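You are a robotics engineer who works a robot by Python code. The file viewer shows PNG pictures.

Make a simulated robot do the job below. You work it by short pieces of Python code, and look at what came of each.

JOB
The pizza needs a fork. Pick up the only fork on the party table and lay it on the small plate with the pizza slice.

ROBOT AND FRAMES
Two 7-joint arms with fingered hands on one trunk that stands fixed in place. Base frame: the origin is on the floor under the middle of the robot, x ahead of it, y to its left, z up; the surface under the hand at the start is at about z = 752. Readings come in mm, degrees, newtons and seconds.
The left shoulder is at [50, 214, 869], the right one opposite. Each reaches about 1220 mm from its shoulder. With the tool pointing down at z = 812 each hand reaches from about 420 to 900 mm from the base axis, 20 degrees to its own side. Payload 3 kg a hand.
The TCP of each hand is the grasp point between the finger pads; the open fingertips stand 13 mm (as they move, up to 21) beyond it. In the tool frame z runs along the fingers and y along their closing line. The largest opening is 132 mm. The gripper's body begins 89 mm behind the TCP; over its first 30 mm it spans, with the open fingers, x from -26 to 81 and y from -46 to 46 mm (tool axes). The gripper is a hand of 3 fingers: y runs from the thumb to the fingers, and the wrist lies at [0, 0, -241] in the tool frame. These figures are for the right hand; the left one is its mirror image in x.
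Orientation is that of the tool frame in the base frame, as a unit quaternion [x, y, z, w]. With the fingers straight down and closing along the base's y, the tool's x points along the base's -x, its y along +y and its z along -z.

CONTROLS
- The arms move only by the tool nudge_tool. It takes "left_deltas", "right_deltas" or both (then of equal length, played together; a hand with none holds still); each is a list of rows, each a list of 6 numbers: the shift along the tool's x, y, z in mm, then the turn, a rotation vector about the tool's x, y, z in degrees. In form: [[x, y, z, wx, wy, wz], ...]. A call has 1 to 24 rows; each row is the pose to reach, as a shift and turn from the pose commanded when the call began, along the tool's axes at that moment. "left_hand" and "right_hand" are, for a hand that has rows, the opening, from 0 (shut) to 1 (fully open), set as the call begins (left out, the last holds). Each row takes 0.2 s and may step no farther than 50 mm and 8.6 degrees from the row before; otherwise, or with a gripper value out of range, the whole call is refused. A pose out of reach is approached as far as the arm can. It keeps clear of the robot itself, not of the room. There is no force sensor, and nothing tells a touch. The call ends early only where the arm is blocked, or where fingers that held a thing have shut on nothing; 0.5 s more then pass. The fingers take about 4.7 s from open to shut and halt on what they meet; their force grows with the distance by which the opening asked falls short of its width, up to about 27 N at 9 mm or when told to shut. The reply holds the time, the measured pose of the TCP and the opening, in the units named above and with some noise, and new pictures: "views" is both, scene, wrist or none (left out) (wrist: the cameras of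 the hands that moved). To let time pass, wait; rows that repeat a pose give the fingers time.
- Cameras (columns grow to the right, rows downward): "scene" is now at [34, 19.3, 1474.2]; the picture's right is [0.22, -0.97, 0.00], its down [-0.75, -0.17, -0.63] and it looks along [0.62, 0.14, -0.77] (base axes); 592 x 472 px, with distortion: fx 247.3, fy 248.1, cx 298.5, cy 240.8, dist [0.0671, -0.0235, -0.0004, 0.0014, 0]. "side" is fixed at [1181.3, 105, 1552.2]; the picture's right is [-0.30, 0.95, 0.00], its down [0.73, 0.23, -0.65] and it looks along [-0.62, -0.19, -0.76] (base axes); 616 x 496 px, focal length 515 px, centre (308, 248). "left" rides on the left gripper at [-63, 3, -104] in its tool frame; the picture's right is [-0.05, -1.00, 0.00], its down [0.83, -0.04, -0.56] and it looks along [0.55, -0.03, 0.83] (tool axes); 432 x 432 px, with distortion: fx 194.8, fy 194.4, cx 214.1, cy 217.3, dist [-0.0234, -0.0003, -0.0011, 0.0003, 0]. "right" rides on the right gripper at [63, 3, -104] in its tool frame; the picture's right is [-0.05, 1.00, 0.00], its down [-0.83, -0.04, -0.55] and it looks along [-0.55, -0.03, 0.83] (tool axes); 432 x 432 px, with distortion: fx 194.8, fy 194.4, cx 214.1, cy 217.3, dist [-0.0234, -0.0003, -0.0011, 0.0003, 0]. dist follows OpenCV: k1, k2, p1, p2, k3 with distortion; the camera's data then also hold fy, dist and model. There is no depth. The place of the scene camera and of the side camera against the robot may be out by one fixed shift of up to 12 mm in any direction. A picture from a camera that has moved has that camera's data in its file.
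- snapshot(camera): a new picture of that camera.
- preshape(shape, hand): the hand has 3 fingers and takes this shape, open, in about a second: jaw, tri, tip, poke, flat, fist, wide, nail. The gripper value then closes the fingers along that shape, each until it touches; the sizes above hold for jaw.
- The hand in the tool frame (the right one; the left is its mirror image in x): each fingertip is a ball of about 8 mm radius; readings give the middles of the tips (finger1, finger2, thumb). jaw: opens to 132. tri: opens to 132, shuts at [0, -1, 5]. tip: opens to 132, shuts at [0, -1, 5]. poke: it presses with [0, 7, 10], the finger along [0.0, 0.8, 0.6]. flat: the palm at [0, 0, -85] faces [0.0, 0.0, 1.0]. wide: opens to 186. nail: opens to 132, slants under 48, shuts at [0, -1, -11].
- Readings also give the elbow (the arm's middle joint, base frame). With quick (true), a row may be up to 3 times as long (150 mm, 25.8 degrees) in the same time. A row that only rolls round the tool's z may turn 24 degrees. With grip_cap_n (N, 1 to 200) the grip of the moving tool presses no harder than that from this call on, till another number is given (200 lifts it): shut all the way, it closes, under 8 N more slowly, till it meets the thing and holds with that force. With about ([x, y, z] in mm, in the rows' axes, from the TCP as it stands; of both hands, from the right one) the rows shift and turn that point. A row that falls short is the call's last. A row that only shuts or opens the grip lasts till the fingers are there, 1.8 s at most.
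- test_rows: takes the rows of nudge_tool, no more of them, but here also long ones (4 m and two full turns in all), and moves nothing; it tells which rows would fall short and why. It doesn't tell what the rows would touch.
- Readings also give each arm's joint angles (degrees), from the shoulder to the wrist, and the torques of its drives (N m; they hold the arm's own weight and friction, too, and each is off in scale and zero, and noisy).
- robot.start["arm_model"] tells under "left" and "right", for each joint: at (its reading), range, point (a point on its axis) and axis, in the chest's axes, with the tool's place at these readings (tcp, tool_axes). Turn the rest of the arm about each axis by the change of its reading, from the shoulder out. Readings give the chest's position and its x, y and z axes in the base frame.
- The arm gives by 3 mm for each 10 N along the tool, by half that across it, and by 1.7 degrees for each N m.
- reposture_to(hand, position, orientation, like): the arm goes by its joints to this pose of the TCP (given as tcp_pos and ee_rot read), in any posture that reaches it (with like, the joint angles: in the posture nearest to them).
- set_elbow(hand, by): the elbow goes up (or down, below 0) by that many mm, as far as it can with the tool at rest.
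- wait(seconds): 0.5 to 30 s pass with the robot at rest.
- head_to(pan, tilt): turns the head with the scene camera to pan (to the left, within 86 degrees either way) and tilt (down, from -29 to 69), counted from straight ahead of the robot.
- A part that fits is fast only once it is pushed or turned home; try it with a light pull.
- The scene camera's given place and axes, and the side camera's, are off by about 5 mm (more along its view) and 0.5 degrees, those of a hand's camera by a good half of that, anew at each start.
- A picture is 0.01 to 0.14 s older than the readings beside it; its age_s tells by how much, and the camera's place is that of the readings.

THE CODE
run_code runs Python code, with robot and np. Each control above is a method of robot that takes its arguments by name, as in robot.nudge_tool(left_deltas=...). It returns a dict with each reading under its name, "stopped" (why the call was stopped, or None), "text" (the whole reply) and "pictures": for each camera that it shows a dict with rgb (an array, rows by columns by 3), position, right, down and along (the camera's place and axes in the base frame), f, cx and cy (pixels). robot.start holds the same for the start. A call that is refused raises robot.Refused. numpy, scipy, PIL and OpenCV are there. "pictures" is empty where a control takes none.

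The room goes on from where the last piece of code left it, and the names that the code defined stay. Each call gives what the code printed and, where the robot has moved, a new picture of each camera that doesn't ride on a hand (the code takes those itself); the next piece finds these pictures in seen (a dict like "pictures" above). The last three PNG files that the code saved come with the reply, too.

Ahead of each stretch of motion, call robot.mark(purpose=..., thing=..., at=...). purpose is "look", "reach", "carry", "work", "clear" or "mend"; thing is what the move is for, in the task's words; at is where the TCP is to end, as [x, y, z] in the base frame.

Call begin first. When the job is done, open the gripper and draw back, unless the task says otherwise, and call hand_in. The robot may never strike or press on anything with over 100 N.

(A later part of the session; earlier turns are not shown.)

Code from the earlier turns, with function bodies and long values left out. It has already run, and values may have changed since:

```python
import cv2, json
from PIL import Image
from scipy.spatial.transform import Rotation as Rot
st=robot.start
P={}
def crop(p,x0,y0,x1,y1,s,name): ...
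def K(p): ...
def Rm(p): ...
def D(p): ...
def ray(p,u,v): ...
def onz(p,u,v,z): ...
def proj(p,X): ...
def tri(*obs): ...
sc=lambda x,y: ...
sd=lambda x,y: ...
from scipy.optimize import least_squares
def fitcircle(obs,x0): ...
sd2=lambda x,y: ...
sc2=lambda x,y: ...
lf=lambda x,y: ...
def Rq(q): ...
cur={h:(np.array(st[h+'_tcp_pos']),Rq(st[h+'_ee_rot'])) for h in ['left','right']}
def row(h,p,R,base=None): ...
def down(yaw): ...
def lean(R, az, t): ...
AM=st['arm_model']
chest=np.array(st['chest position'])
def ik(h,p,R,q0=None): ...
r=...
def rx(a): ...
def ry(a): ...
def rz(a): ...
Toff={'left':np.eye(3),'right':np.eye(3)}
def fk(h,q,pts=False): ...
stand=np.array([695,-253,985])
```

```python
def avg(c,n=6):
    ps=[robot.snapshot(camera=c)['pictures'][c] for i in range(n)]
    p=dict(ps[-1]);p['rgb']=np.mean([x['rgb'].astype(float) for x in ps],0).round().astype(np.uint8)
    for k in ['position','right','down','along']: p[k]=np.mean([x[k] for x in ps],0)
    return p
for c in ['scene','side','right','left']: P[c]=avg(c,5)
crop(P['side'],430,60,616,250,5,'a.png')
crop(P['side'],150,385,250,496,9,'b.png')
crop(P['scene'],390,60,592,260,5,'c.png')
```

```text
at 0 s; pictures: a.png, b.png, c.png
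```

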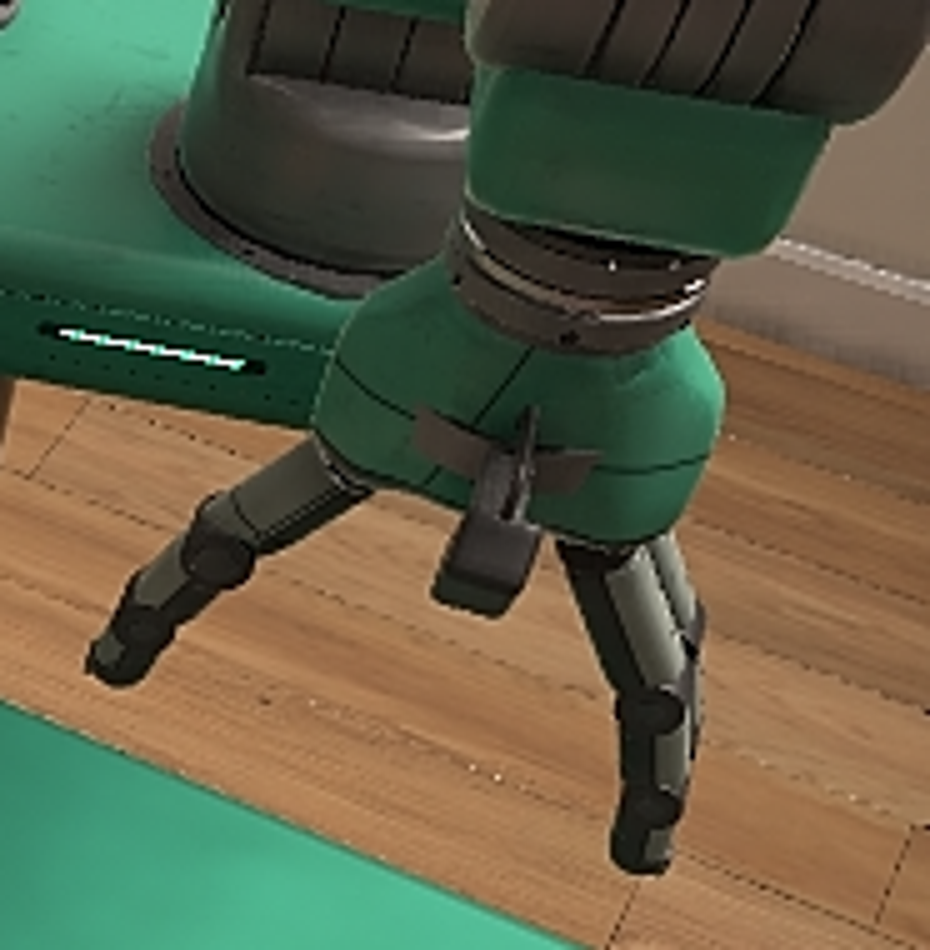

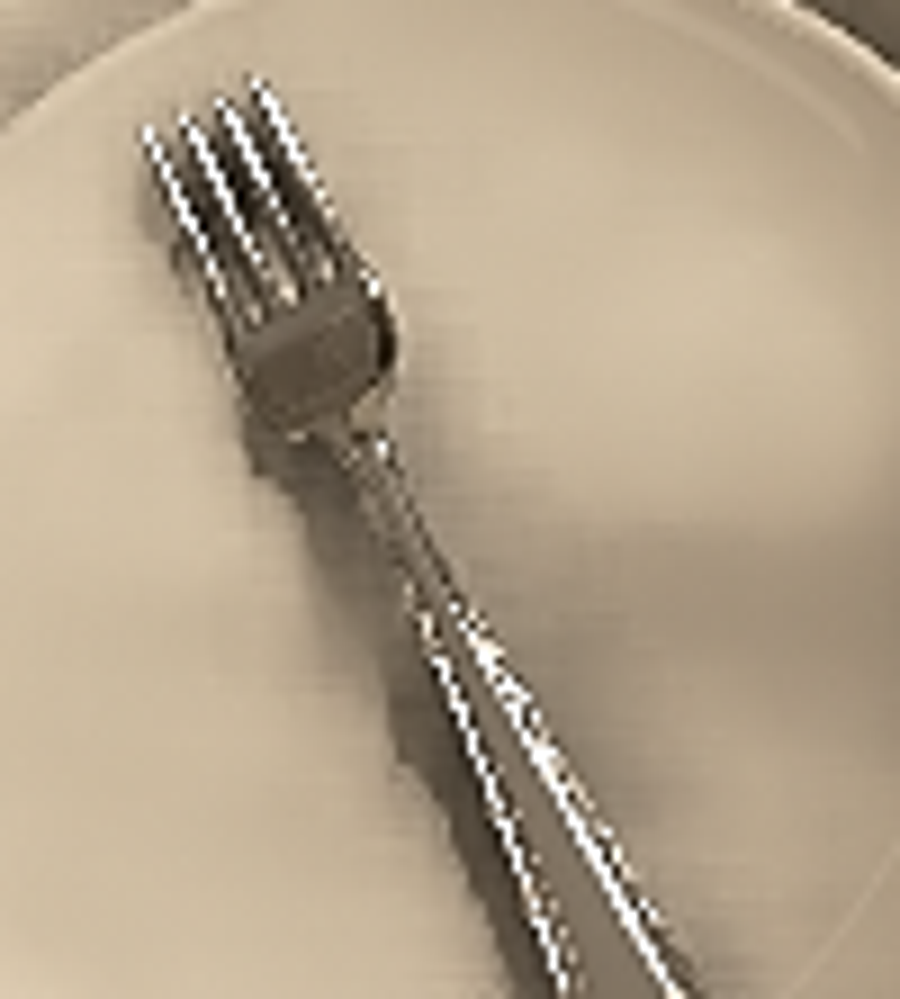

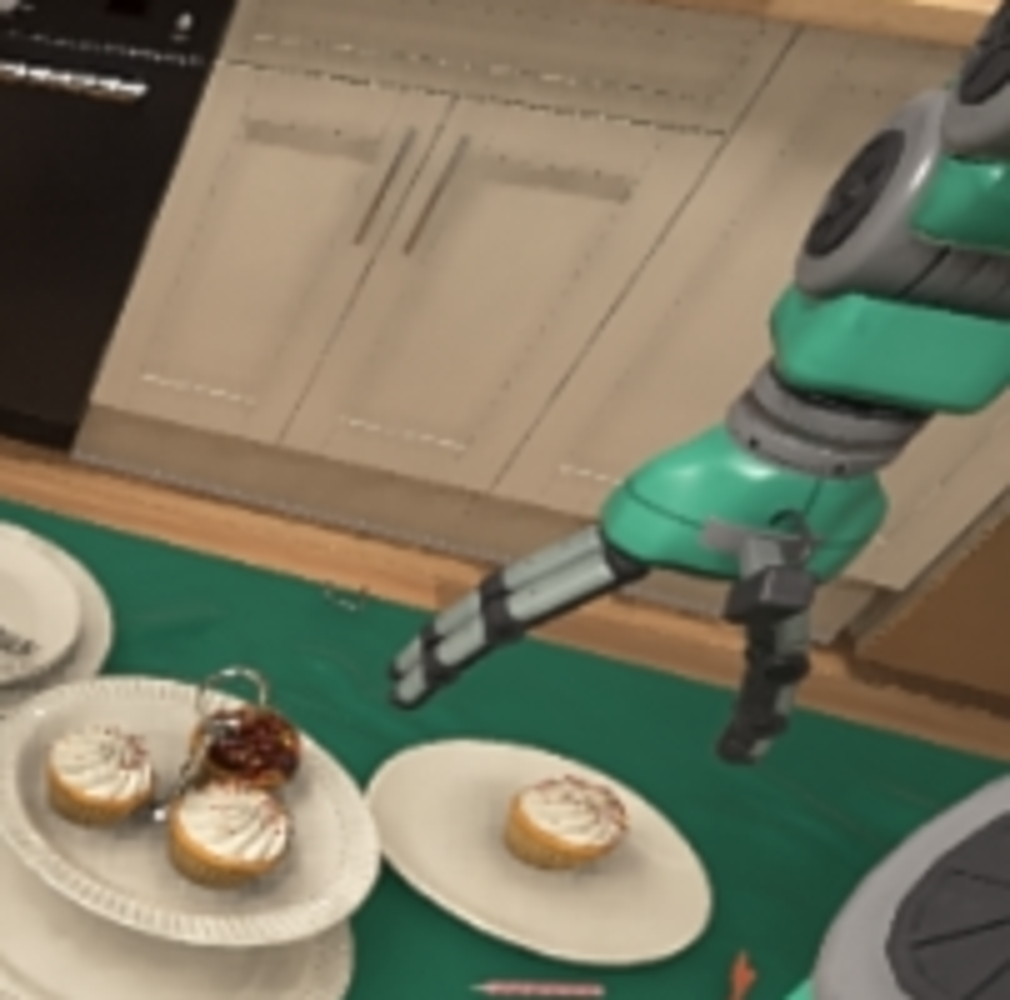

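```python
from scipy.interpolate import CubicSpline
sc3=lambda x,y:(P['scene'],390+(x+.5)/5-.5,60+(y+.5)/5-.5)
rt=lambda x,y:(P['right'],(x-864+.5)/2-.5,(y+.5)/2-.5)
print('tier',fitcircle([sd2(400,112),sd2(80,360),sd2(340,548),sd2(652,290),sc(690,325),sc(528,420),sc(800,597),sc(930,500),rt(1575,84),rt(1323,330),rt(1450,468),rt(1714,220),rt(1400,175)],[700,-250,880,115]))
print('post base',tri(sd2(378,332),sc3(160,812)),'top',tri(sd2(325,130),sc3(237,670)))
OBS={'stand':(np.array([698,-252,970.]),20),'straw1':(np.array([923,-33,964.]),12),'straw2':(np.array([976,7,970.]),5),'shake':(np.array([780,-25,890.]),55),'cup':(np.array([745,-290,915.]),40),'cup2':(np.array([690,-200,915.]),40)}
def clear(q,gap=132):
    p,R,ps=fk('right',q,True);S=[]
    rad=[75,75,72,70,68,66,64,62,62,62,60,58,55,40]
    for i in range(len(ps)-1):
        for s in np.linspace(0,1,5): S.append((ps[i]*(1-s)+ps[i+1]*s,rad[i]*(1-s)+rad[i+1]*s))
    for t,r in [([0,0,-150],35),([0,20,-110],30),([0,-20,-110],30),([68,3,-108],20),([0,gap/2+8,0],20),([0,-gap/2-8,0],12),([0,gap/4+30,-45],26),([0,-gap/4-30,-45],15)]: S.append((p+R@np.array(t),r))
    return {k:int(min(np.linalg.norm(c-o)-r-ro for c,r in S)) for k,(o,ro) in OBS.items()}
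G=np.array([980,-122,808.]);RG=lean(down(-37),27,29)
pre=G-RG[:,2]*45+np.array([0,0,35])
W=np.array([cur['right'][0],[770,-345,1020],[880,-245,975],pre]);s=np.r_[0,np.cumsum(np.linalg.norm(np.diff(W,axis=0),axis=1))];s/=s[-1]
cs=CubicSpline(s,W,bc_type='natural')
N=18;path=[]
for i in range(1,N+1):
    u=i/N;path.append((cs(u),lean(down(82-119*u),27,29*min(1,u*1.5)+4*np.sin(np.pi*u)**2)))
q=np.array(AM['right']['at'])
for p,R in path+[(G,RG)]:
    q,e=ik('right',p,R,q);print(p.round(),q.round(),round(e,1),clear(q,80))
print(robot.test_rows(right_deltas=[row('right',*x) for x in path+[(G,RG)]])['text'])
for a in [-90,90]:
    qq,e=ik('right',np.array([500,-40,775]),rz(a)@RG,q);print(a,qq,e,clear(qq,20))
```

```text
tier (array([ 692.74, -257.83,  873.77,  121.82]), array([ 2.2,  0.2, -0.3, -0.1,  6.5,  4.1, -1.7, -2.2,  1.3,  3.4, -7.2,
       -6.2,  0. ]))
post base (array([ 694.1, -253.8,  862.7]), [1.7, 1.7]) top (array([ 693.7, -252.8,  984.5]), [3.1, 3.1])
[ 671. -388. 1018.] [ -4.  12.  14.  12. -20.  30. -89.] 0.0 {'stand': 62, 'straw1': 362, 'straw2': 432, 'shake': 280, 'cup': 71, 'cup2': 115}
[ 695. -379. 1020.] [ -5.  13.  14.  11. -18.  30. -83.] 0.0 {'stand': 59, 'straw1': 340, 'straw2': 409, 'shake': 268, 'cup': 61, 'cup2': 114}
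[ 719. -370. 1021.] [ -7.  14.  15.  10. -16.  29. -77.] 0.0 {'stand': 64, 'straw1': 320, 'straw2': 388, 'shake': 259, 'cup': 58, 'cup2': 117}
[ 742. -360. 1022.] [ -8.  14.  15.   9. -14.  29. -71.] 0.0 {'stand': 75, 'straw1': 301, 'straw2': 367, 'shake': 252, 'cup': 61, 'cup2': 124}
[ 764. -349. 1021.] [-10.  15.  16.   9. -12.  28. -65.] 0.0 {'stand': 89, 'straw1': 283, 'straw2': 348, 'shake': 246, 'cup': 68, 'cup2': 132}
[ 785. -335. 1018.] [-12.  15.  17.   8. -10.  28. -59.] 0.0 {'stand': 99, 'straw1': 266, 'straw2': 328, 'shake': 240, 'cup': 65, 'cup2': 142}
[ 805. -321. 1013.] [-13.  16.  17.   8.  -9.  27. -52.] 0.0 {'stand': 89, 'straw1': 249, 'straw2': 310, 'shake': 234, 'cup': 50, 'cup2': 133}
[ 824. -305. 1007.] [-15.  16.  18.   8.  -7.  26. -46.] 0.0 {'stand': 84, 'straw1': 232, 'straw2': 291, 'shake': 228, 'cup': 39, 'cup2': 122}
[ 842. -288.  999.] [-17.  17.  19.   7.  -5.  25. -39.] 0.0 {'stand': 79, 'straw1': 216, 'straw2': 273, 'shake': 221, 'cup': 34, 'cup2': 113}
[ 858. -270.  990.] [-19.  17.  19.   7.  -3.  24. -33.] 0.0 {'stand': 77, 'straw1': 200, 'straw2': 255, 'shake': 202, 'cup': 37, 'cup2': 107}
[ 874. -252.  980.] [-20.  18.  20.   7.  -2.  23. -27.] 0.0 {'stand': 80, 'straw1': 185, 'straw2': 238, 'shake': 180, 'cup': 49, 'cup2': 104}
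[ 888. -235.  968.] [-22.  19.  20.   7.   0.  22. -20.] 0.0 {'stand': 91, 'straw1': 172, 'straw2': 222, 'shake': 158, 'cup': 57, 'cup2': 100}
[ 902. -217.  955.] [-23.  20.  20.   6.   3.  23. -13.] 0.0 {'stand': 102, 'straw1': 158, 'straw2': 207, 'shake': 140, 'cup': 72, 'cup2': 103}
[ 915. -200.  942.] [-24.  22.  19.   4.   5.  23.  -5.] 0.0 {'stand': 112, 'straw1': 133, 'straw2': 189, 'shake': 123, 'cup': 91, 'cup2': 111}
[ 927. -183.  928.] [-25.  23.  18.   2.   7.  24.   3.] 0.0 {'stand': 126, 'straw1': 110, 'straw2': 163, 'shake': 110, 'cup': 107, 'cup2': 122}
[ 938. -166.  913.] [-24.  25.  17.   1.  10.  25.  12.] 0.0 {'stand': 130, 'straw1': 89, 'straw2': 139, 'shake': 97, 'cup': 119, 'cup2': 133}
[ 949. -149.  898.] [-23.  27.  16.  -1.  12.  26.  21.] 0.0 {'stand': 120, 'straw1': 71, 'straw2': 117, 'shake': 86, 'cup': 133, 'cup2': 142}
[ 961. -132.  882.] [-20.  28.  13.  -2.  13.  26.  31.] 0.0 {'stand': 102, 'straw1': 57, 'straw2': 97, 'shake': 81, 'cup': 138, 'cup2': 123}
[ 980. -122.  808.] [-12.  32.   8.  -4.  16.  26.  34.] 0.0 {'stand': 35, 'straw1': 53, 'straw2': 85, 'shake': 90, 'cup': 90, 'cup2': 49}
every row is in reach
right fingertips at the last pose, as now bent (base frame): [[1043.0, -158.0, 825.0], [1031.0, -176.0, 814.0], [925.0, -74.0, 789.0]]
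-90 [-77.09  13.96  36.    14.7  -72.14  28.13 172.  ] 98.6336579391228 {'stand': 234, 'straw1': 287, 'straw2': 345, 'shake': 92, 'cup': 256, 'cup2': 152}
90 [-20.09  12.46  24.62  25.99 -18.86  15.9  -46.49] 0.00020692022514394204 {'stand': 103, 'straw1': 319, 'straw2': 389, 'shake': 163, 'cup': 156, 'cup2': 69}
at 0 s; pictures: scene, side
```

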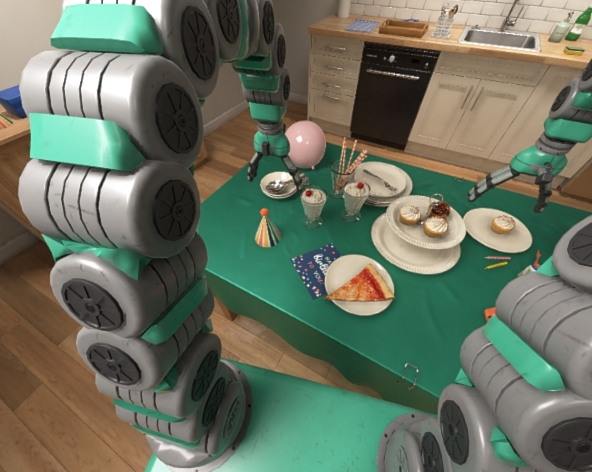

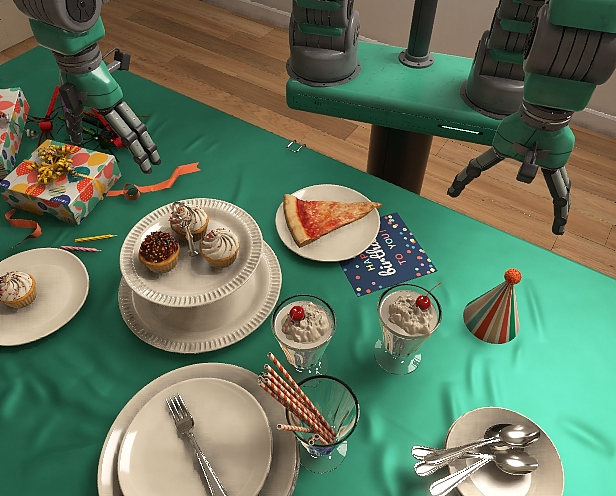

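```python
W=np.array([cur['right'][0],[770,-348,1040],[882,-245,992],pre]);s=np.r_[0,np.cumsum(np.linalg.norm(np.diff(W,axis=0),axis=1))];s/=s[-1]
cs=CubicSpline(s,W,bc_type='natural')
N=17;path=[]
for i in range(1,N+1):
    u=i/N;path.append((cs(u),lean(down(82-119*u),27,29*min(1,u*1.5)+3*np.sin(np.pi*u)**2)))
cur['right']=(np.array(AM['right']['tcp'])+np.array([0,0,954.]),cur['right'][1])
def go(poses,hand=None,views='wrist',**kw):
    global last
    a=dict(right_deltas=[row('right',*x) for x in poses],views=views,**kw)
    if hand is not None:a['right_hand']=hand
    last=r=robot.nudge_tool(**a)
    cur['right']=(np.array(poses[-1][0],float),poses[-1][1])
    print('stopped',r['stopped']);print('\n'.join(l for l in r['text'].split('\n') if not l.startswith(('left','chest','head'))))
    print('err',np.array(r['right_tcp_pos'])-cur['right'][0],Rot.from_matrix(cur['right'][1].T@Rq(r['right_ee_rot'])).as_rotvec(degrees=True),clear(r['right_joint angles'],r['right_finger_gap']))
    return r
robot.mark(purpose='reach',thing='fork',at=G.tolist())
r=go(path[:13],hand=0.25)
A1=avg('right',4);S1=avg('side',3)
crop(A1,0,0,432,432,3,'a.png')
```

```text
stopped None
clock: 3.1
right_tcp_pos: [912.6, -200.3, 955.1]
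right_ee_rot: [0.733, 0.629, 0.254, 0.059]
right_finger_gap: 33.1
right_shape: jaw
right_fingertips: [[11.7, 25.5, 4.7], [-12.3, 25.0, 5.9], [0.1, -26.1, 4.0]]
right_joint angles: [-24.8, 21.8, 19.5, 3.1, 4.7, 24.7, -6.3]
right_joint torques: [0.16, -19.31, -4.4, -8.44, 0.66, 0.39, 0.28]
right_elbow: [537.5, -228.0, 1217.4]
right joints allow a turn about the tool's z of: [180.0, -170.0]
err [-2.25  1.2   0.2 ] [ 0.28  0.14 -0.19] {'stand': 116, 'straw1': 142, 'straw2': 193, 'shake': 144, 'cup': 100, 'cup2': 124}
at 3 s; pictures: scene, side, a.png
```

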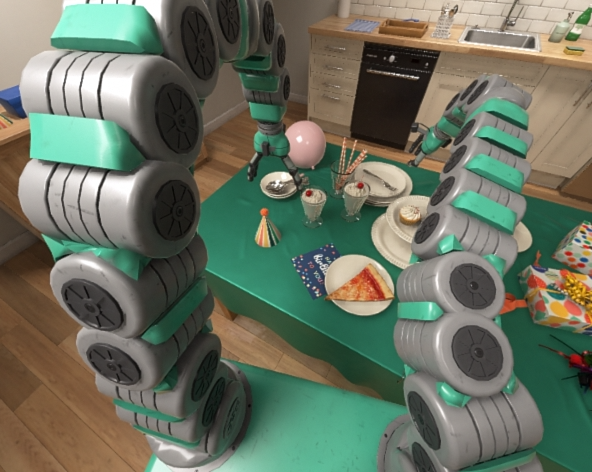

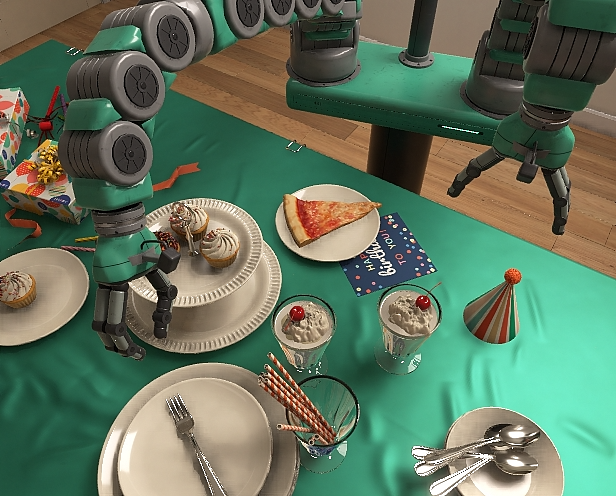

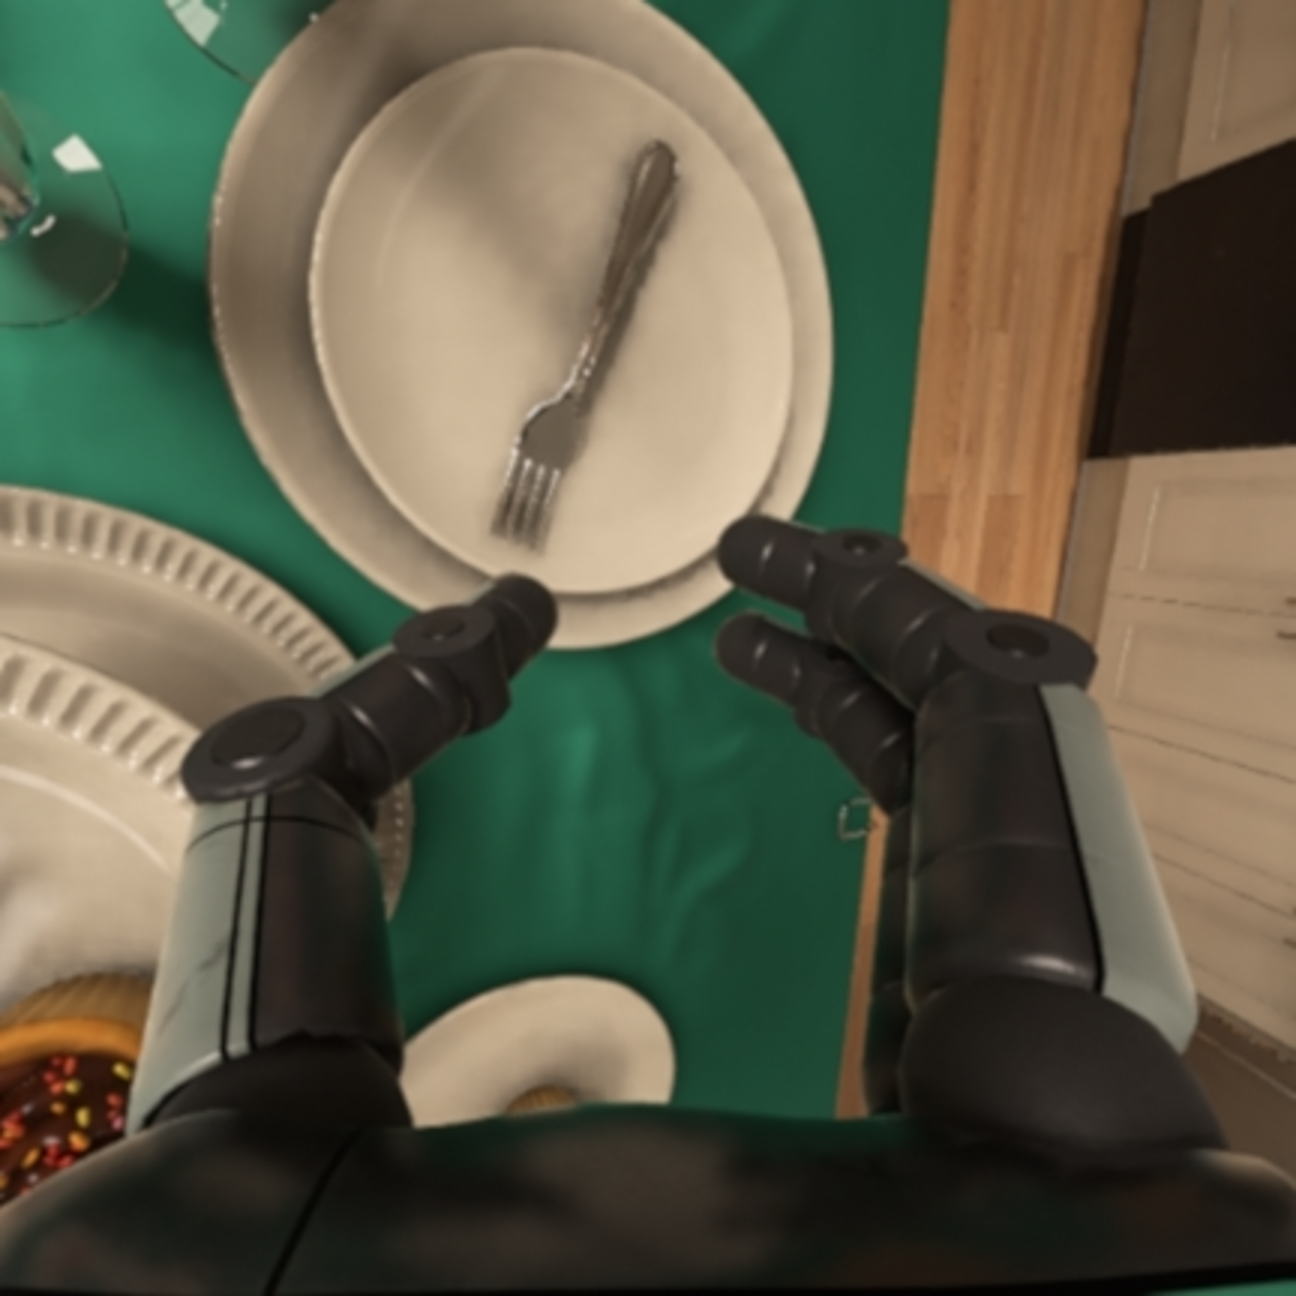

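```python
def mk(p,x0,y0,s): return lambda x,y:(p,x0+(x+.5)/s-.5,y0+(y+.5)/s-.5)
a1=mk(A1,0,0,3);sd3=mk(P['side'],150,385,9)
print(A1['position'])
print('tine L',tri(a1(491,536),sd3(254,78)),'tine R',tri(a1(540,551),sd3(143,126)))
print('slot mid',tri(a1(537,462),sd3(290,298)))
print('end',tri(a1(661,140),sc2(338,238)))
print('tips proj',(proj(A1,[np.array(last['right_tcp_pos'])+Rq(last['right_ee_rot'])@np.array(t) for t in last['right_fingertips']])+.5)*3)
rimA=[a1(530,45),a1(310,290),a1(590,593),a1(793,350),a1(400,540),a1(720,540),a1(370,120),a1(720,160)]
print(fitcircle(rimA+[sd(510,190),sd(152,540),sd(772,470),sd(715,660),sd(260,300),sd(700,290)],[975,-120,815,100]))
crop(A1,140,35,250,195,8,'a.png')
crop(S1,70,200,210,380,6,'b.png')
```

```text
[ 873.6 -166.5 1065.4]
tine L (array([ 911.8, -188.9,  796. ]), [2.5, 2.5]) tine R (array([ 928.7, -200.2,  804.1]), [1.8, 1.8])
slot mid (array([ 943.5, -165.2,  793.2]), [4.1, 4.1])
end (array([1031.1,  -48.8,  807.2]), [2.7, 2.7])
tips proj [[765.94 554.86]
 [756.2  650.28]
 [522.26 617.88]]
(array([ 978.78, -124.85,  795.82,  110.29]), array([ 4.7,  0.8, -4.1, -1.2,  7.1, -3.5,  2. , -0.9, -0.6,  3.9, -2.8,
        1. ,  1.4, -7.6]))
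at 3 s; pictures: a.png, b.png
```

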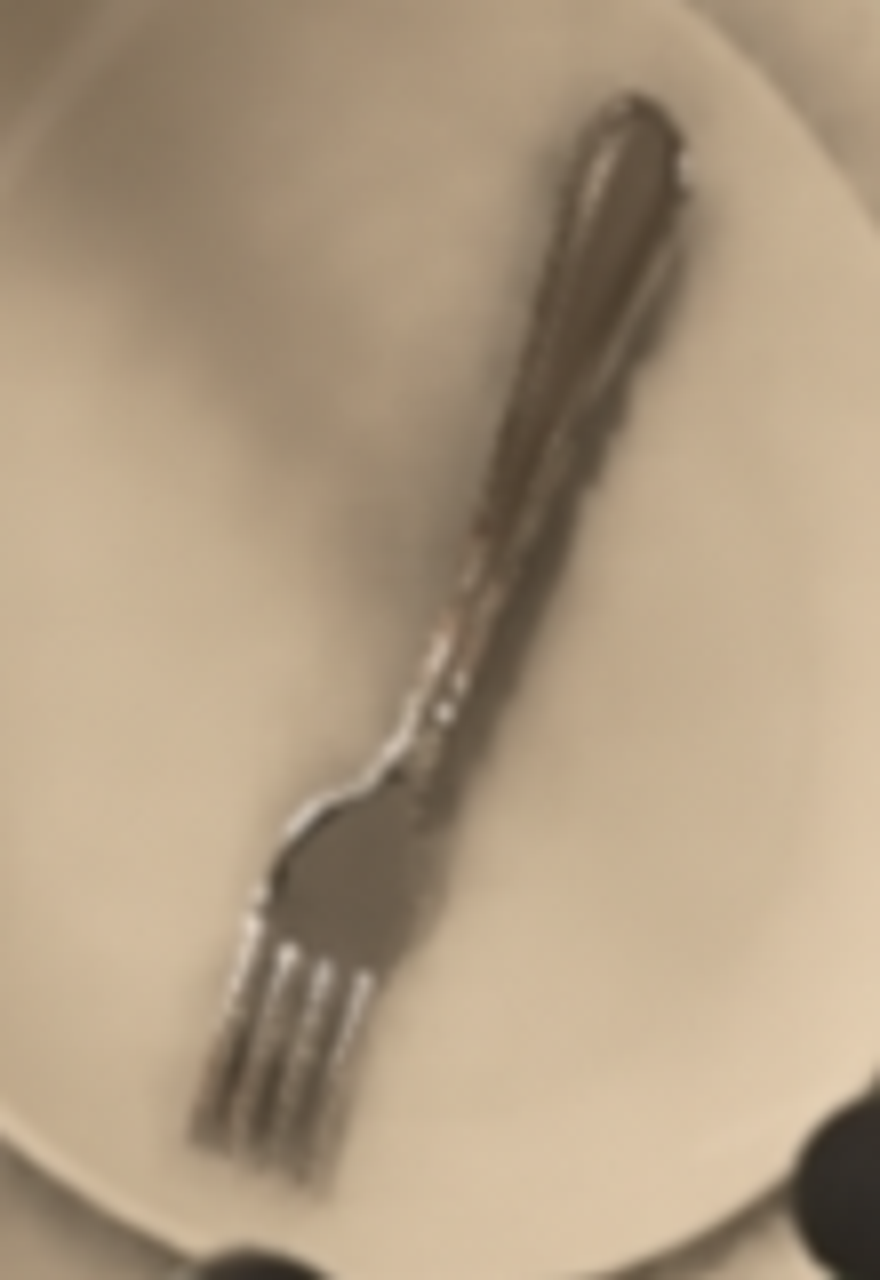

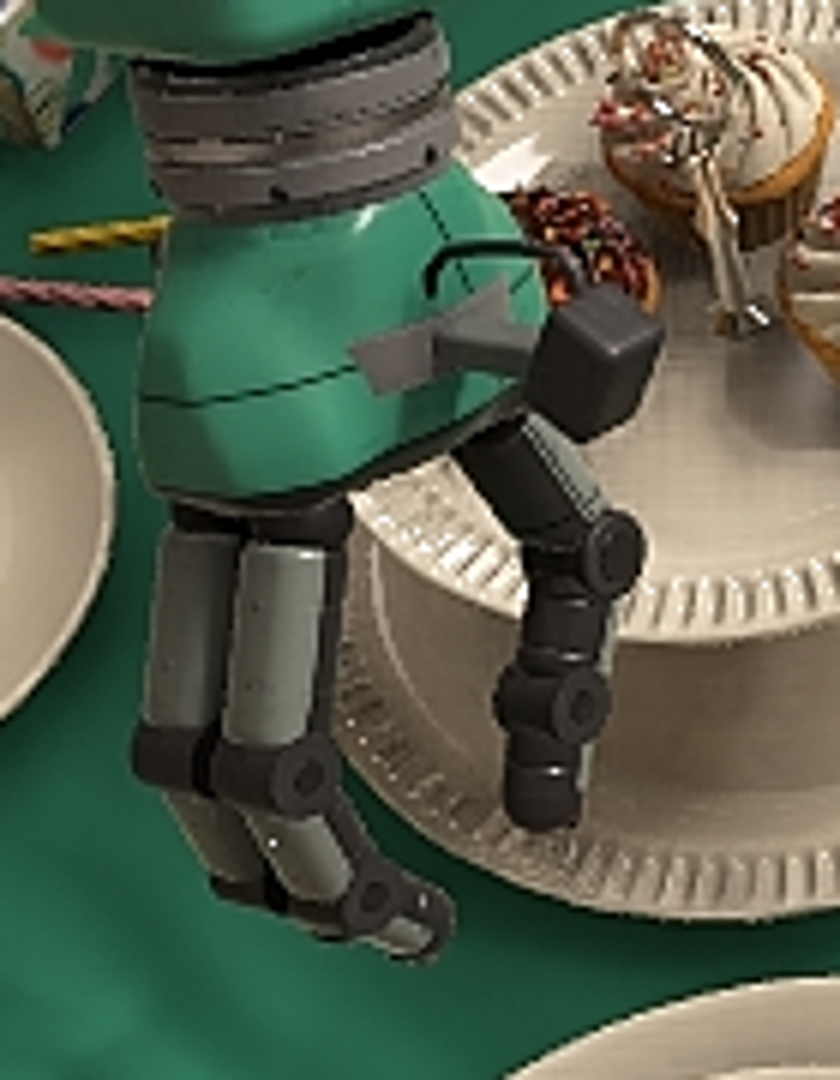

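```python
pre2=G-RG[:,2]*25+np.array([-3,0,28])
r=go(path[13:]+[(pre2,RG)])
A2=avg('right',5);S2=avg('side',3)
crop(A2,0,0,432,432,3,'a.png')
crop(S2,50,150,350,496,3,'b.png')
```

```text
stopped None
clock: 4.6
right_tcp_pos: [964.1, -129.5, 853.2]
right_ee_rot: [0.867, 0.431, 0.252, -0.001]
right_finger_gap: 33.1
right_shape: jaw
right_fingertips: [[11.7, 25.5, 4.7], [-12.3, 25.0, 5.9], [0.1, -26.1, 4.0]]
right_joint angles: [-20.7, 29.0, 13.5, -2.2, 14.5, 25.7, 30.4]
right_joint torques: [0.02, -23.21, -0.68, -5.92, 0.7, 0.15, 0.33]
right_elbow: [590.1, -175.6, 1102.1]
right joints allow a turn about the tool's z of: [140.0, -210.0]
err [-2.1  -2.   -4.67] [-0.23  0.09  0.09] {'stand': 81, 'straw1': 45, 'straw2': 87, 'shake': 90, 'cup': 121, 'cup2': 99}
at 5 s; pictures: scene, side, a.png, b.png
```

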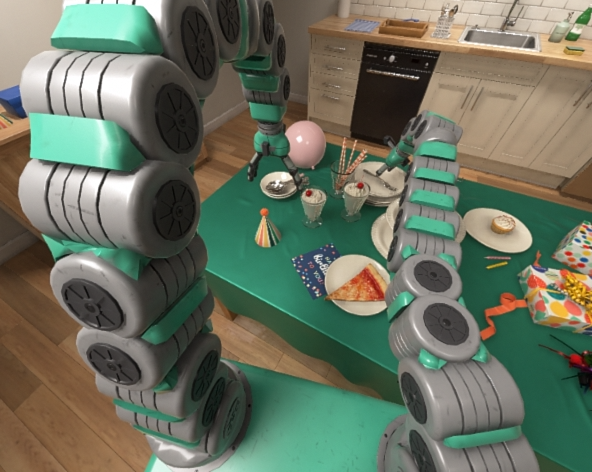

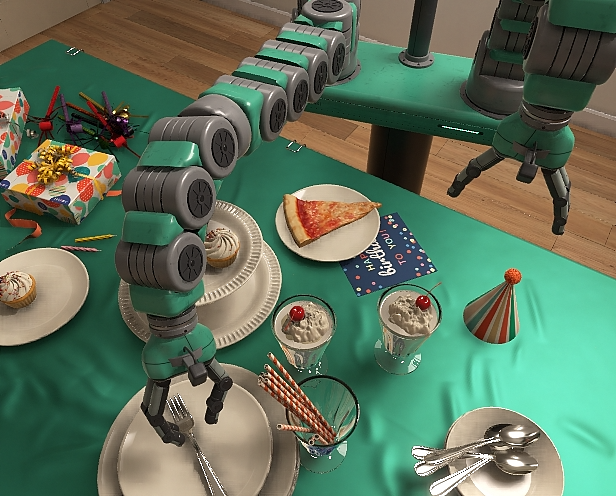

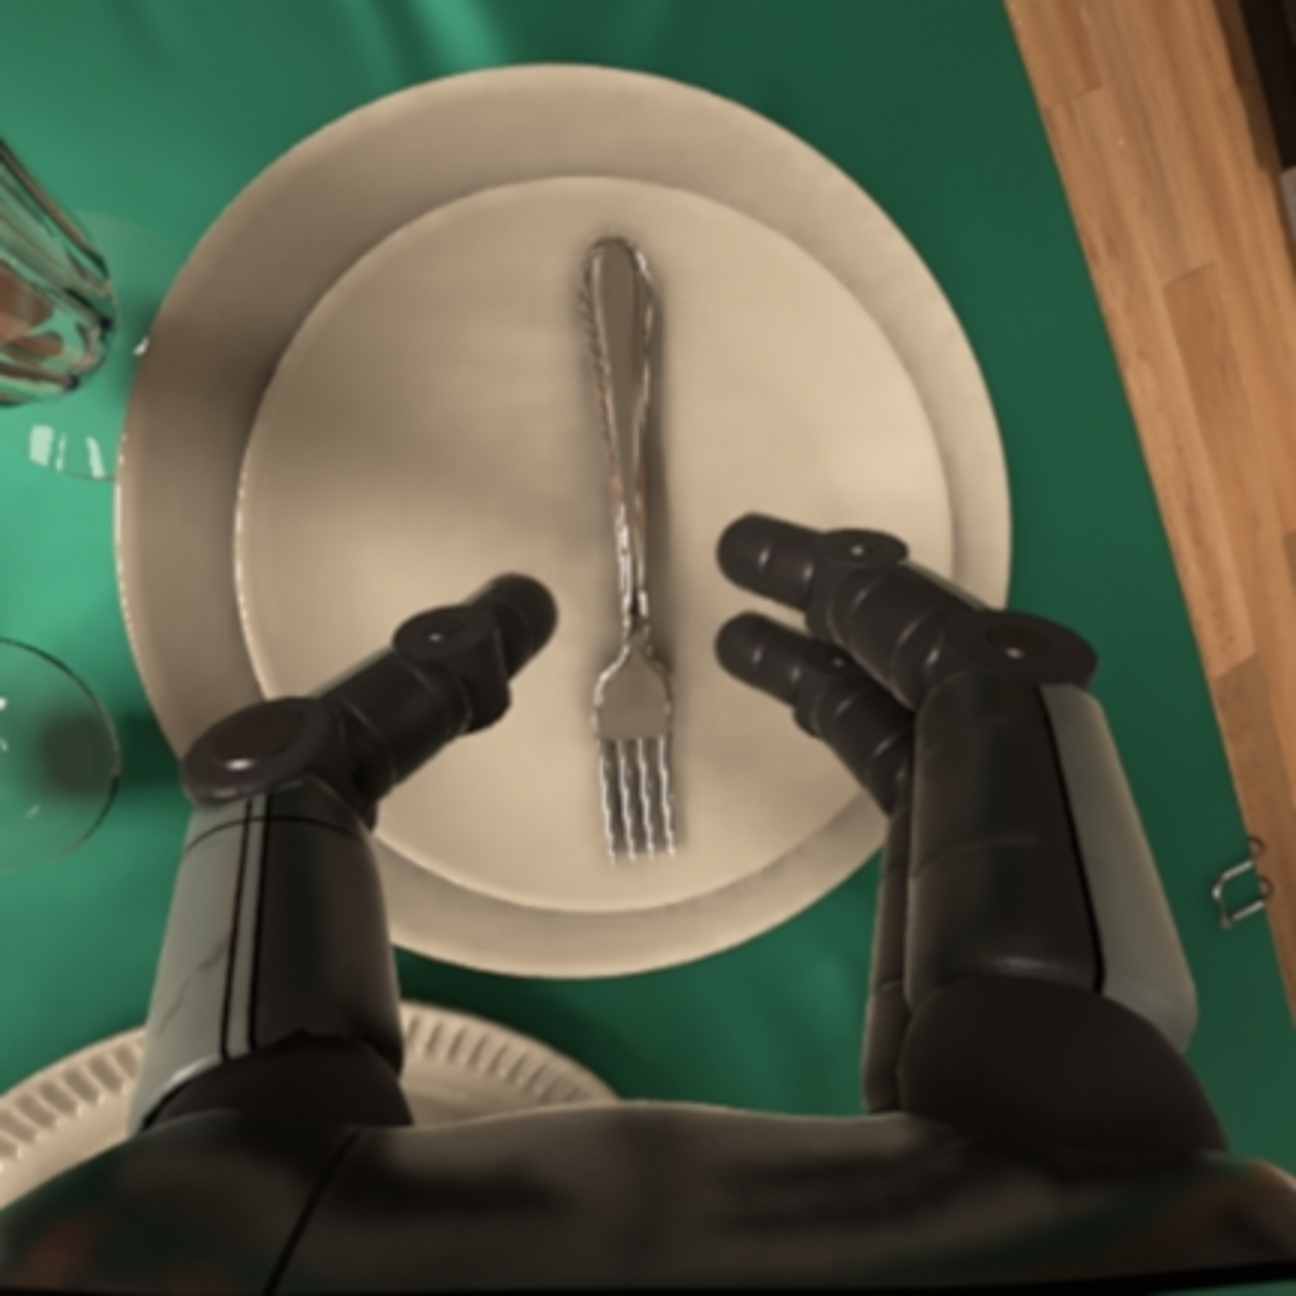

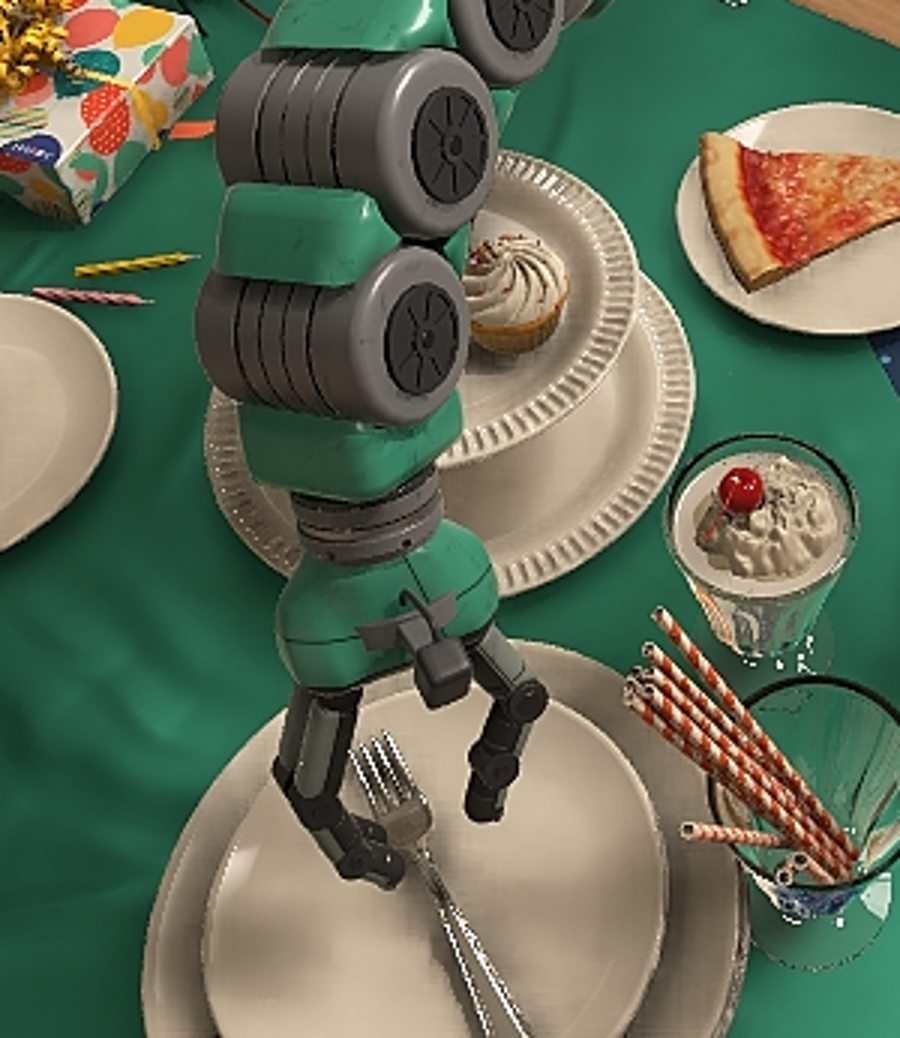

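```python
a2=mk(A2,0,0,3);a1z=mk(A1,140,35,8)
rr=robot.snapshot(camera='right');print(rr['text'][:900])
print(A2['position'],last['pictures']['right']['position'])
print('tine L',tri(a1z(197,1143),a2(612,861)),'tine R',tri(a1z(322,1197),a2(675,857)))
for u,v in [((288,948),(616,740)),((325,965),(637,739)),((364,975),(659,738))]: print('slot',tri(a1z(*u),a2(*v)))
print('end',tri(a1z(640,92),a2(612,236)))
print('neck base',tri(a1z(400,775),a2(636,645)))
print('clip',tri(a1(842,822),a2(1220,900)))
rimB=[a2(590,176),a2(236,540),a2(600,912),a2(951,510),a2(390,845),a2(835,815),a2(330,280),a2(850,295)]
print(fitcircle(rimA+rimB,[975,-120,815,100]))
print(fitcircle([a1(210,280),a1(833,360),a1(580,648),a1(300,510),a1(740,100),a1(790,530),a1(260,65),a2(560,63),a2(114,520),a2(570,978),a2(1011,520),a2(880,205),a2(250,185),a2(820,895)],[975,-120,815,100]))
crop(A2,160,70,260,295,6,'a.png')
crop(A1,150,110,220,190,14,'b.png')
```

```text
taken
[ 953.3 -106.6  973.8] [ 953.3 -106.6  973.8]
tine L (array([ 911.6, -185.9,  800.4]), [0.4, 0.4]) tine R (array([ 927.3, -199.5,  803.2]), [0.6, 0.6])
slot (array([ 938.3, -160.6,  791.4]), [0.8, 0.8])
slot (array([ 943.4, -164.8,  792.6]), [0.9, 0.9])
slot (array([ 948.6, -168.2,  796.7]), [1.2, 1.2])
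end (array([1035.2,  -49.8,  800.5]), [3.2, 3.2])
neck base (array([ 962.9, -139.9,  801.9]), [1.5, 1.5])
clip (array([1101.7, -473.9,  749.8]), [1.6, 1.6])
(array([ 978.24, -123.17,  795.25,  111.29]), array([ 2.4, -1.3, -3.6, -1. ,  6.4, -2.5, -0.5, -2. ,  0.7, -2.8,  0.4,
        2.8, -1.1,  0.6,  0.4,  1.1]))
(array([ 979.71, -119.82,  788.91,  142.39]), array([ 0.9, -1.6, -2.5, -0.1, -3.5,  1.7,  2.7,  0.9, -1.6,  0.4,  2.1,
        1.8, -0.5, -0.6]))
at 5 s; pictures: a.png, b.png
```

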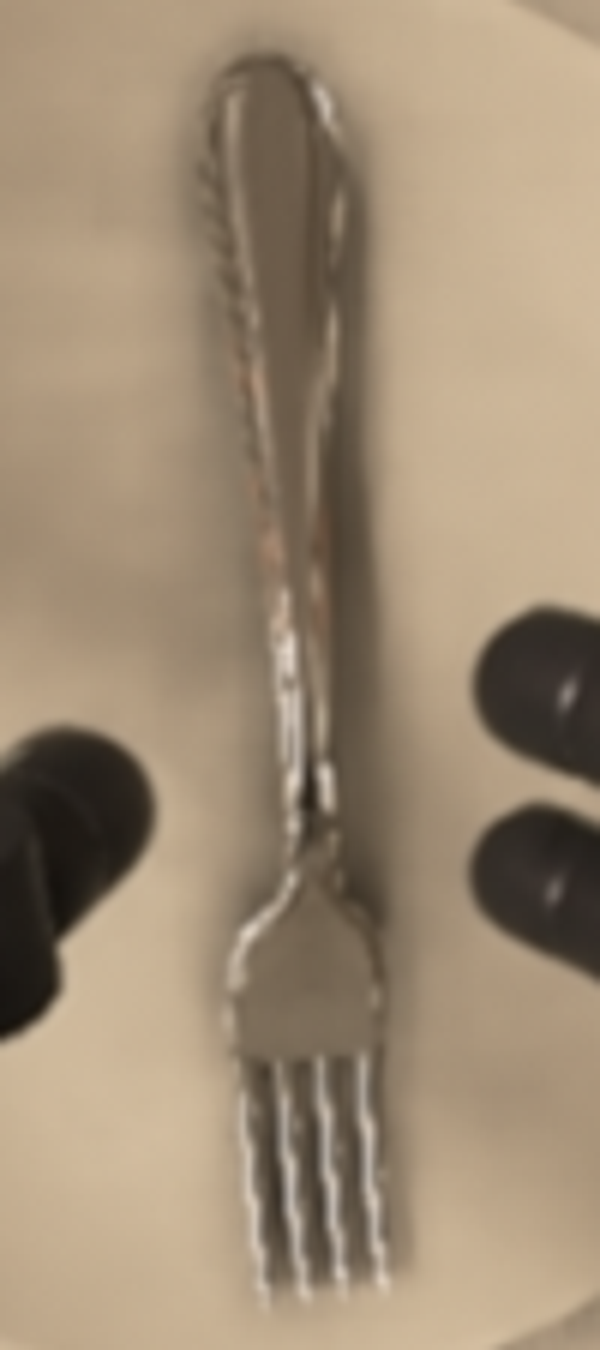

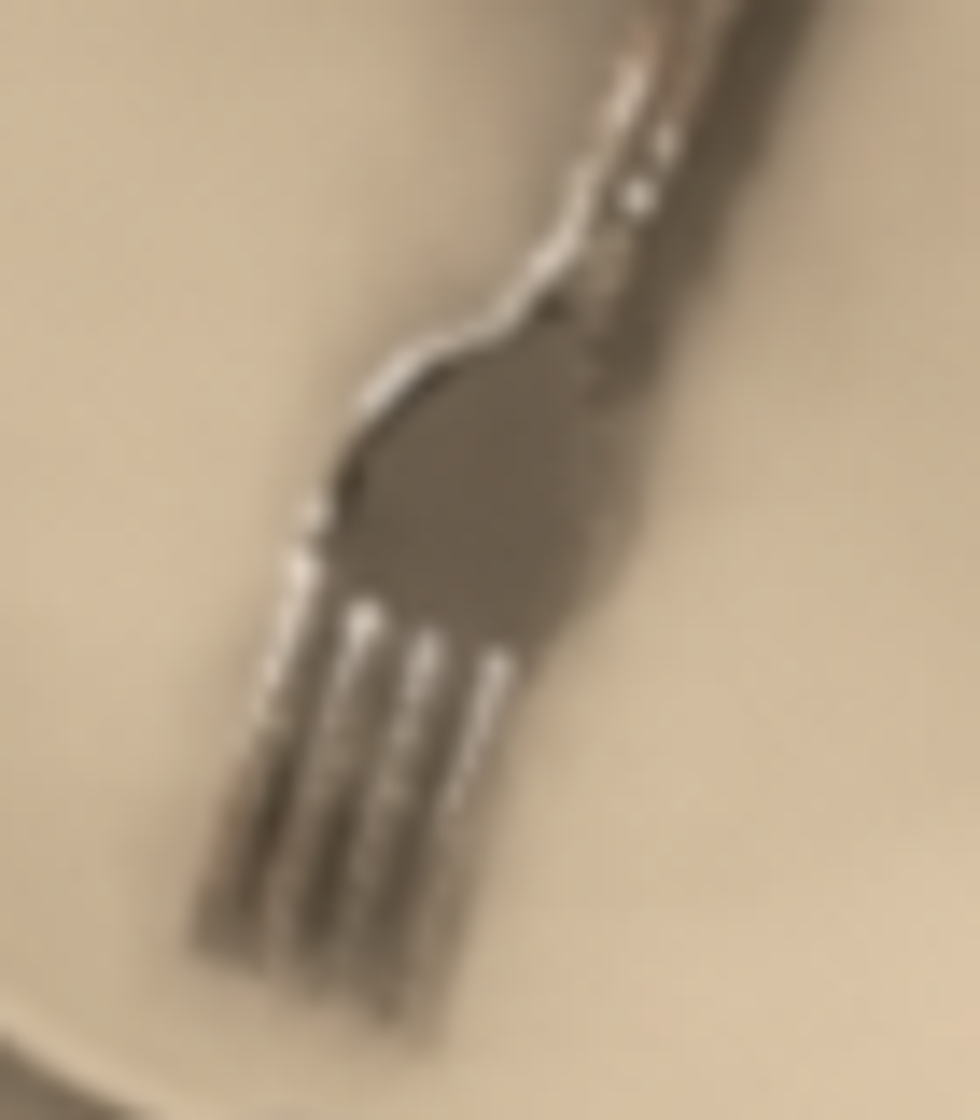

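```python
from scipy.ndimage import map_coordinates, gaussian_filter1d
R1=(np.array([912.6,-200.3,955.1]),Rq([0.733,0.629,0.254,0.059]));R2=(np.array(last['right_tcp_pos']),Rq(last['right_ee_rot']))
for (p,R),A in [(R1,A1),(R2,A2)]: print(R.T@(A['position']-p),(Rm(A)@R).round(3).tolist())
def circ(c,a): return np.c_[c[0]+c[3]*np.cos(a),c[1]+c[3]*np.sin(a),c[2]+0*a]
def edges(p,pts,mode,w=2.5):
    uv=np.array([x[1:] for x in pts],np.float32);(cx,cy),(ea,eb),an=cv2.fitEllipse(uv);an=np.radians(an)
    im=p['rgb'].astype(float);ch=im[...,0];out=[]
    for t in np.linspace(0,2*np.pi,72,endpoint=False):
        M=np.array([[np.cos(an),-np.sin(an)],[np.sin(an),np.cos(an)]])
        c=np.array([cx,cy])+M@[ea/2*np.cos(t),eb/2*np.sin(t)];n=M@[np.cos(t)/ea,np.sin(t)/eb];n/=np.linalg.norm(n)
        if not(4<c[0]<im.shape[1]-4 and 4<c[1]<im.shape[0]-4):continue
        s=np.arange(-w-1,w+1.01,.1);xy=c+s[:,None]*n
        v=map_coordinates(ch,[xy[:,1],xy[:,0]],order=3);g=-gaussian_filter1d(v,4,order=1)*10
        i=np.argmax(g);o=im[int(round(xy[-1,1])),int(round(xy[-1,0]))]
        if not 8<i<len(s)-9 or v[0]<100:continue
        if mode=='outer' and (o[1]<o[0]+15 or g[i]<20):continue
        if mode=='inner' and (o[0]<85 or g[i]<6):continue
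        out.append(xy[i])
    return np.array(out)
outA=[a1(210,280),a1(833,360),a1(580,648),a1(300,510),a1(740,100),a1(790,530),a1(260,65)]
outB=[a2(560,63),a2(114,520),a2(570,978),a2(1011,520),a2(880,205),a2(250,185),a2(820,895)]
outS=[sd(530,129),sd(70,600),sd(880,510),sd(845,660),sd(200,278),sd(690,170),sd(350,170)]
rimS=[sd(510,190),sd(152,540),sd(772,470),sd(715,660),sd(260,305),sd(700,275),sd(170,660)]
E={('A1','outer'):edges(A1,outA,'outer'),('A2','outer'):edges(A2,outB,'outer'),('side','outer'):edges(P['side'],outS,'outer'),('A1','inner'):edges(A1,rimA,'inner',4),('A2','inner'):edges(A2,rimB,'inner'),('side','inner'):edges(P['side'],rimS,'inner')}
C={'A1':A1,'A2':A2,'side':P['side'],'scene':P['scene'],'A0':P['right']}
ims=[]
for k in ['A1','A2','side']:
    im=cv2.resize(C[k]['rgb'],None,fx=2,fy=2)
    for m in ['outer','inner']:
        for u in E[k,m]: cv2.circle(im,tuple(np.round(u*2+.5).astype(int)),1,(255,0,0),-1)
    ims.append(im[:700,50:700] if k!='side' else im[292:,50:700])
Image.fromarray(np.hstack(ims)).save('a.png')
crop(S2,140,380,240,470,10,'b.png')
```

```text
[  61.86    3.14 -104.85] [[-0.053, 0.999, -0.002], [-0.831, -0.045, -0.554], [-0.554, -0.028, 0.832]]
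[  64.42    3.49 -104.99] [[-0.052, 0.999, 0.001], [-0.83, -0.043, -0.556], [-0.556, -0.03, 0.831]]
at 5 s; pictures: a.png, b.png
```

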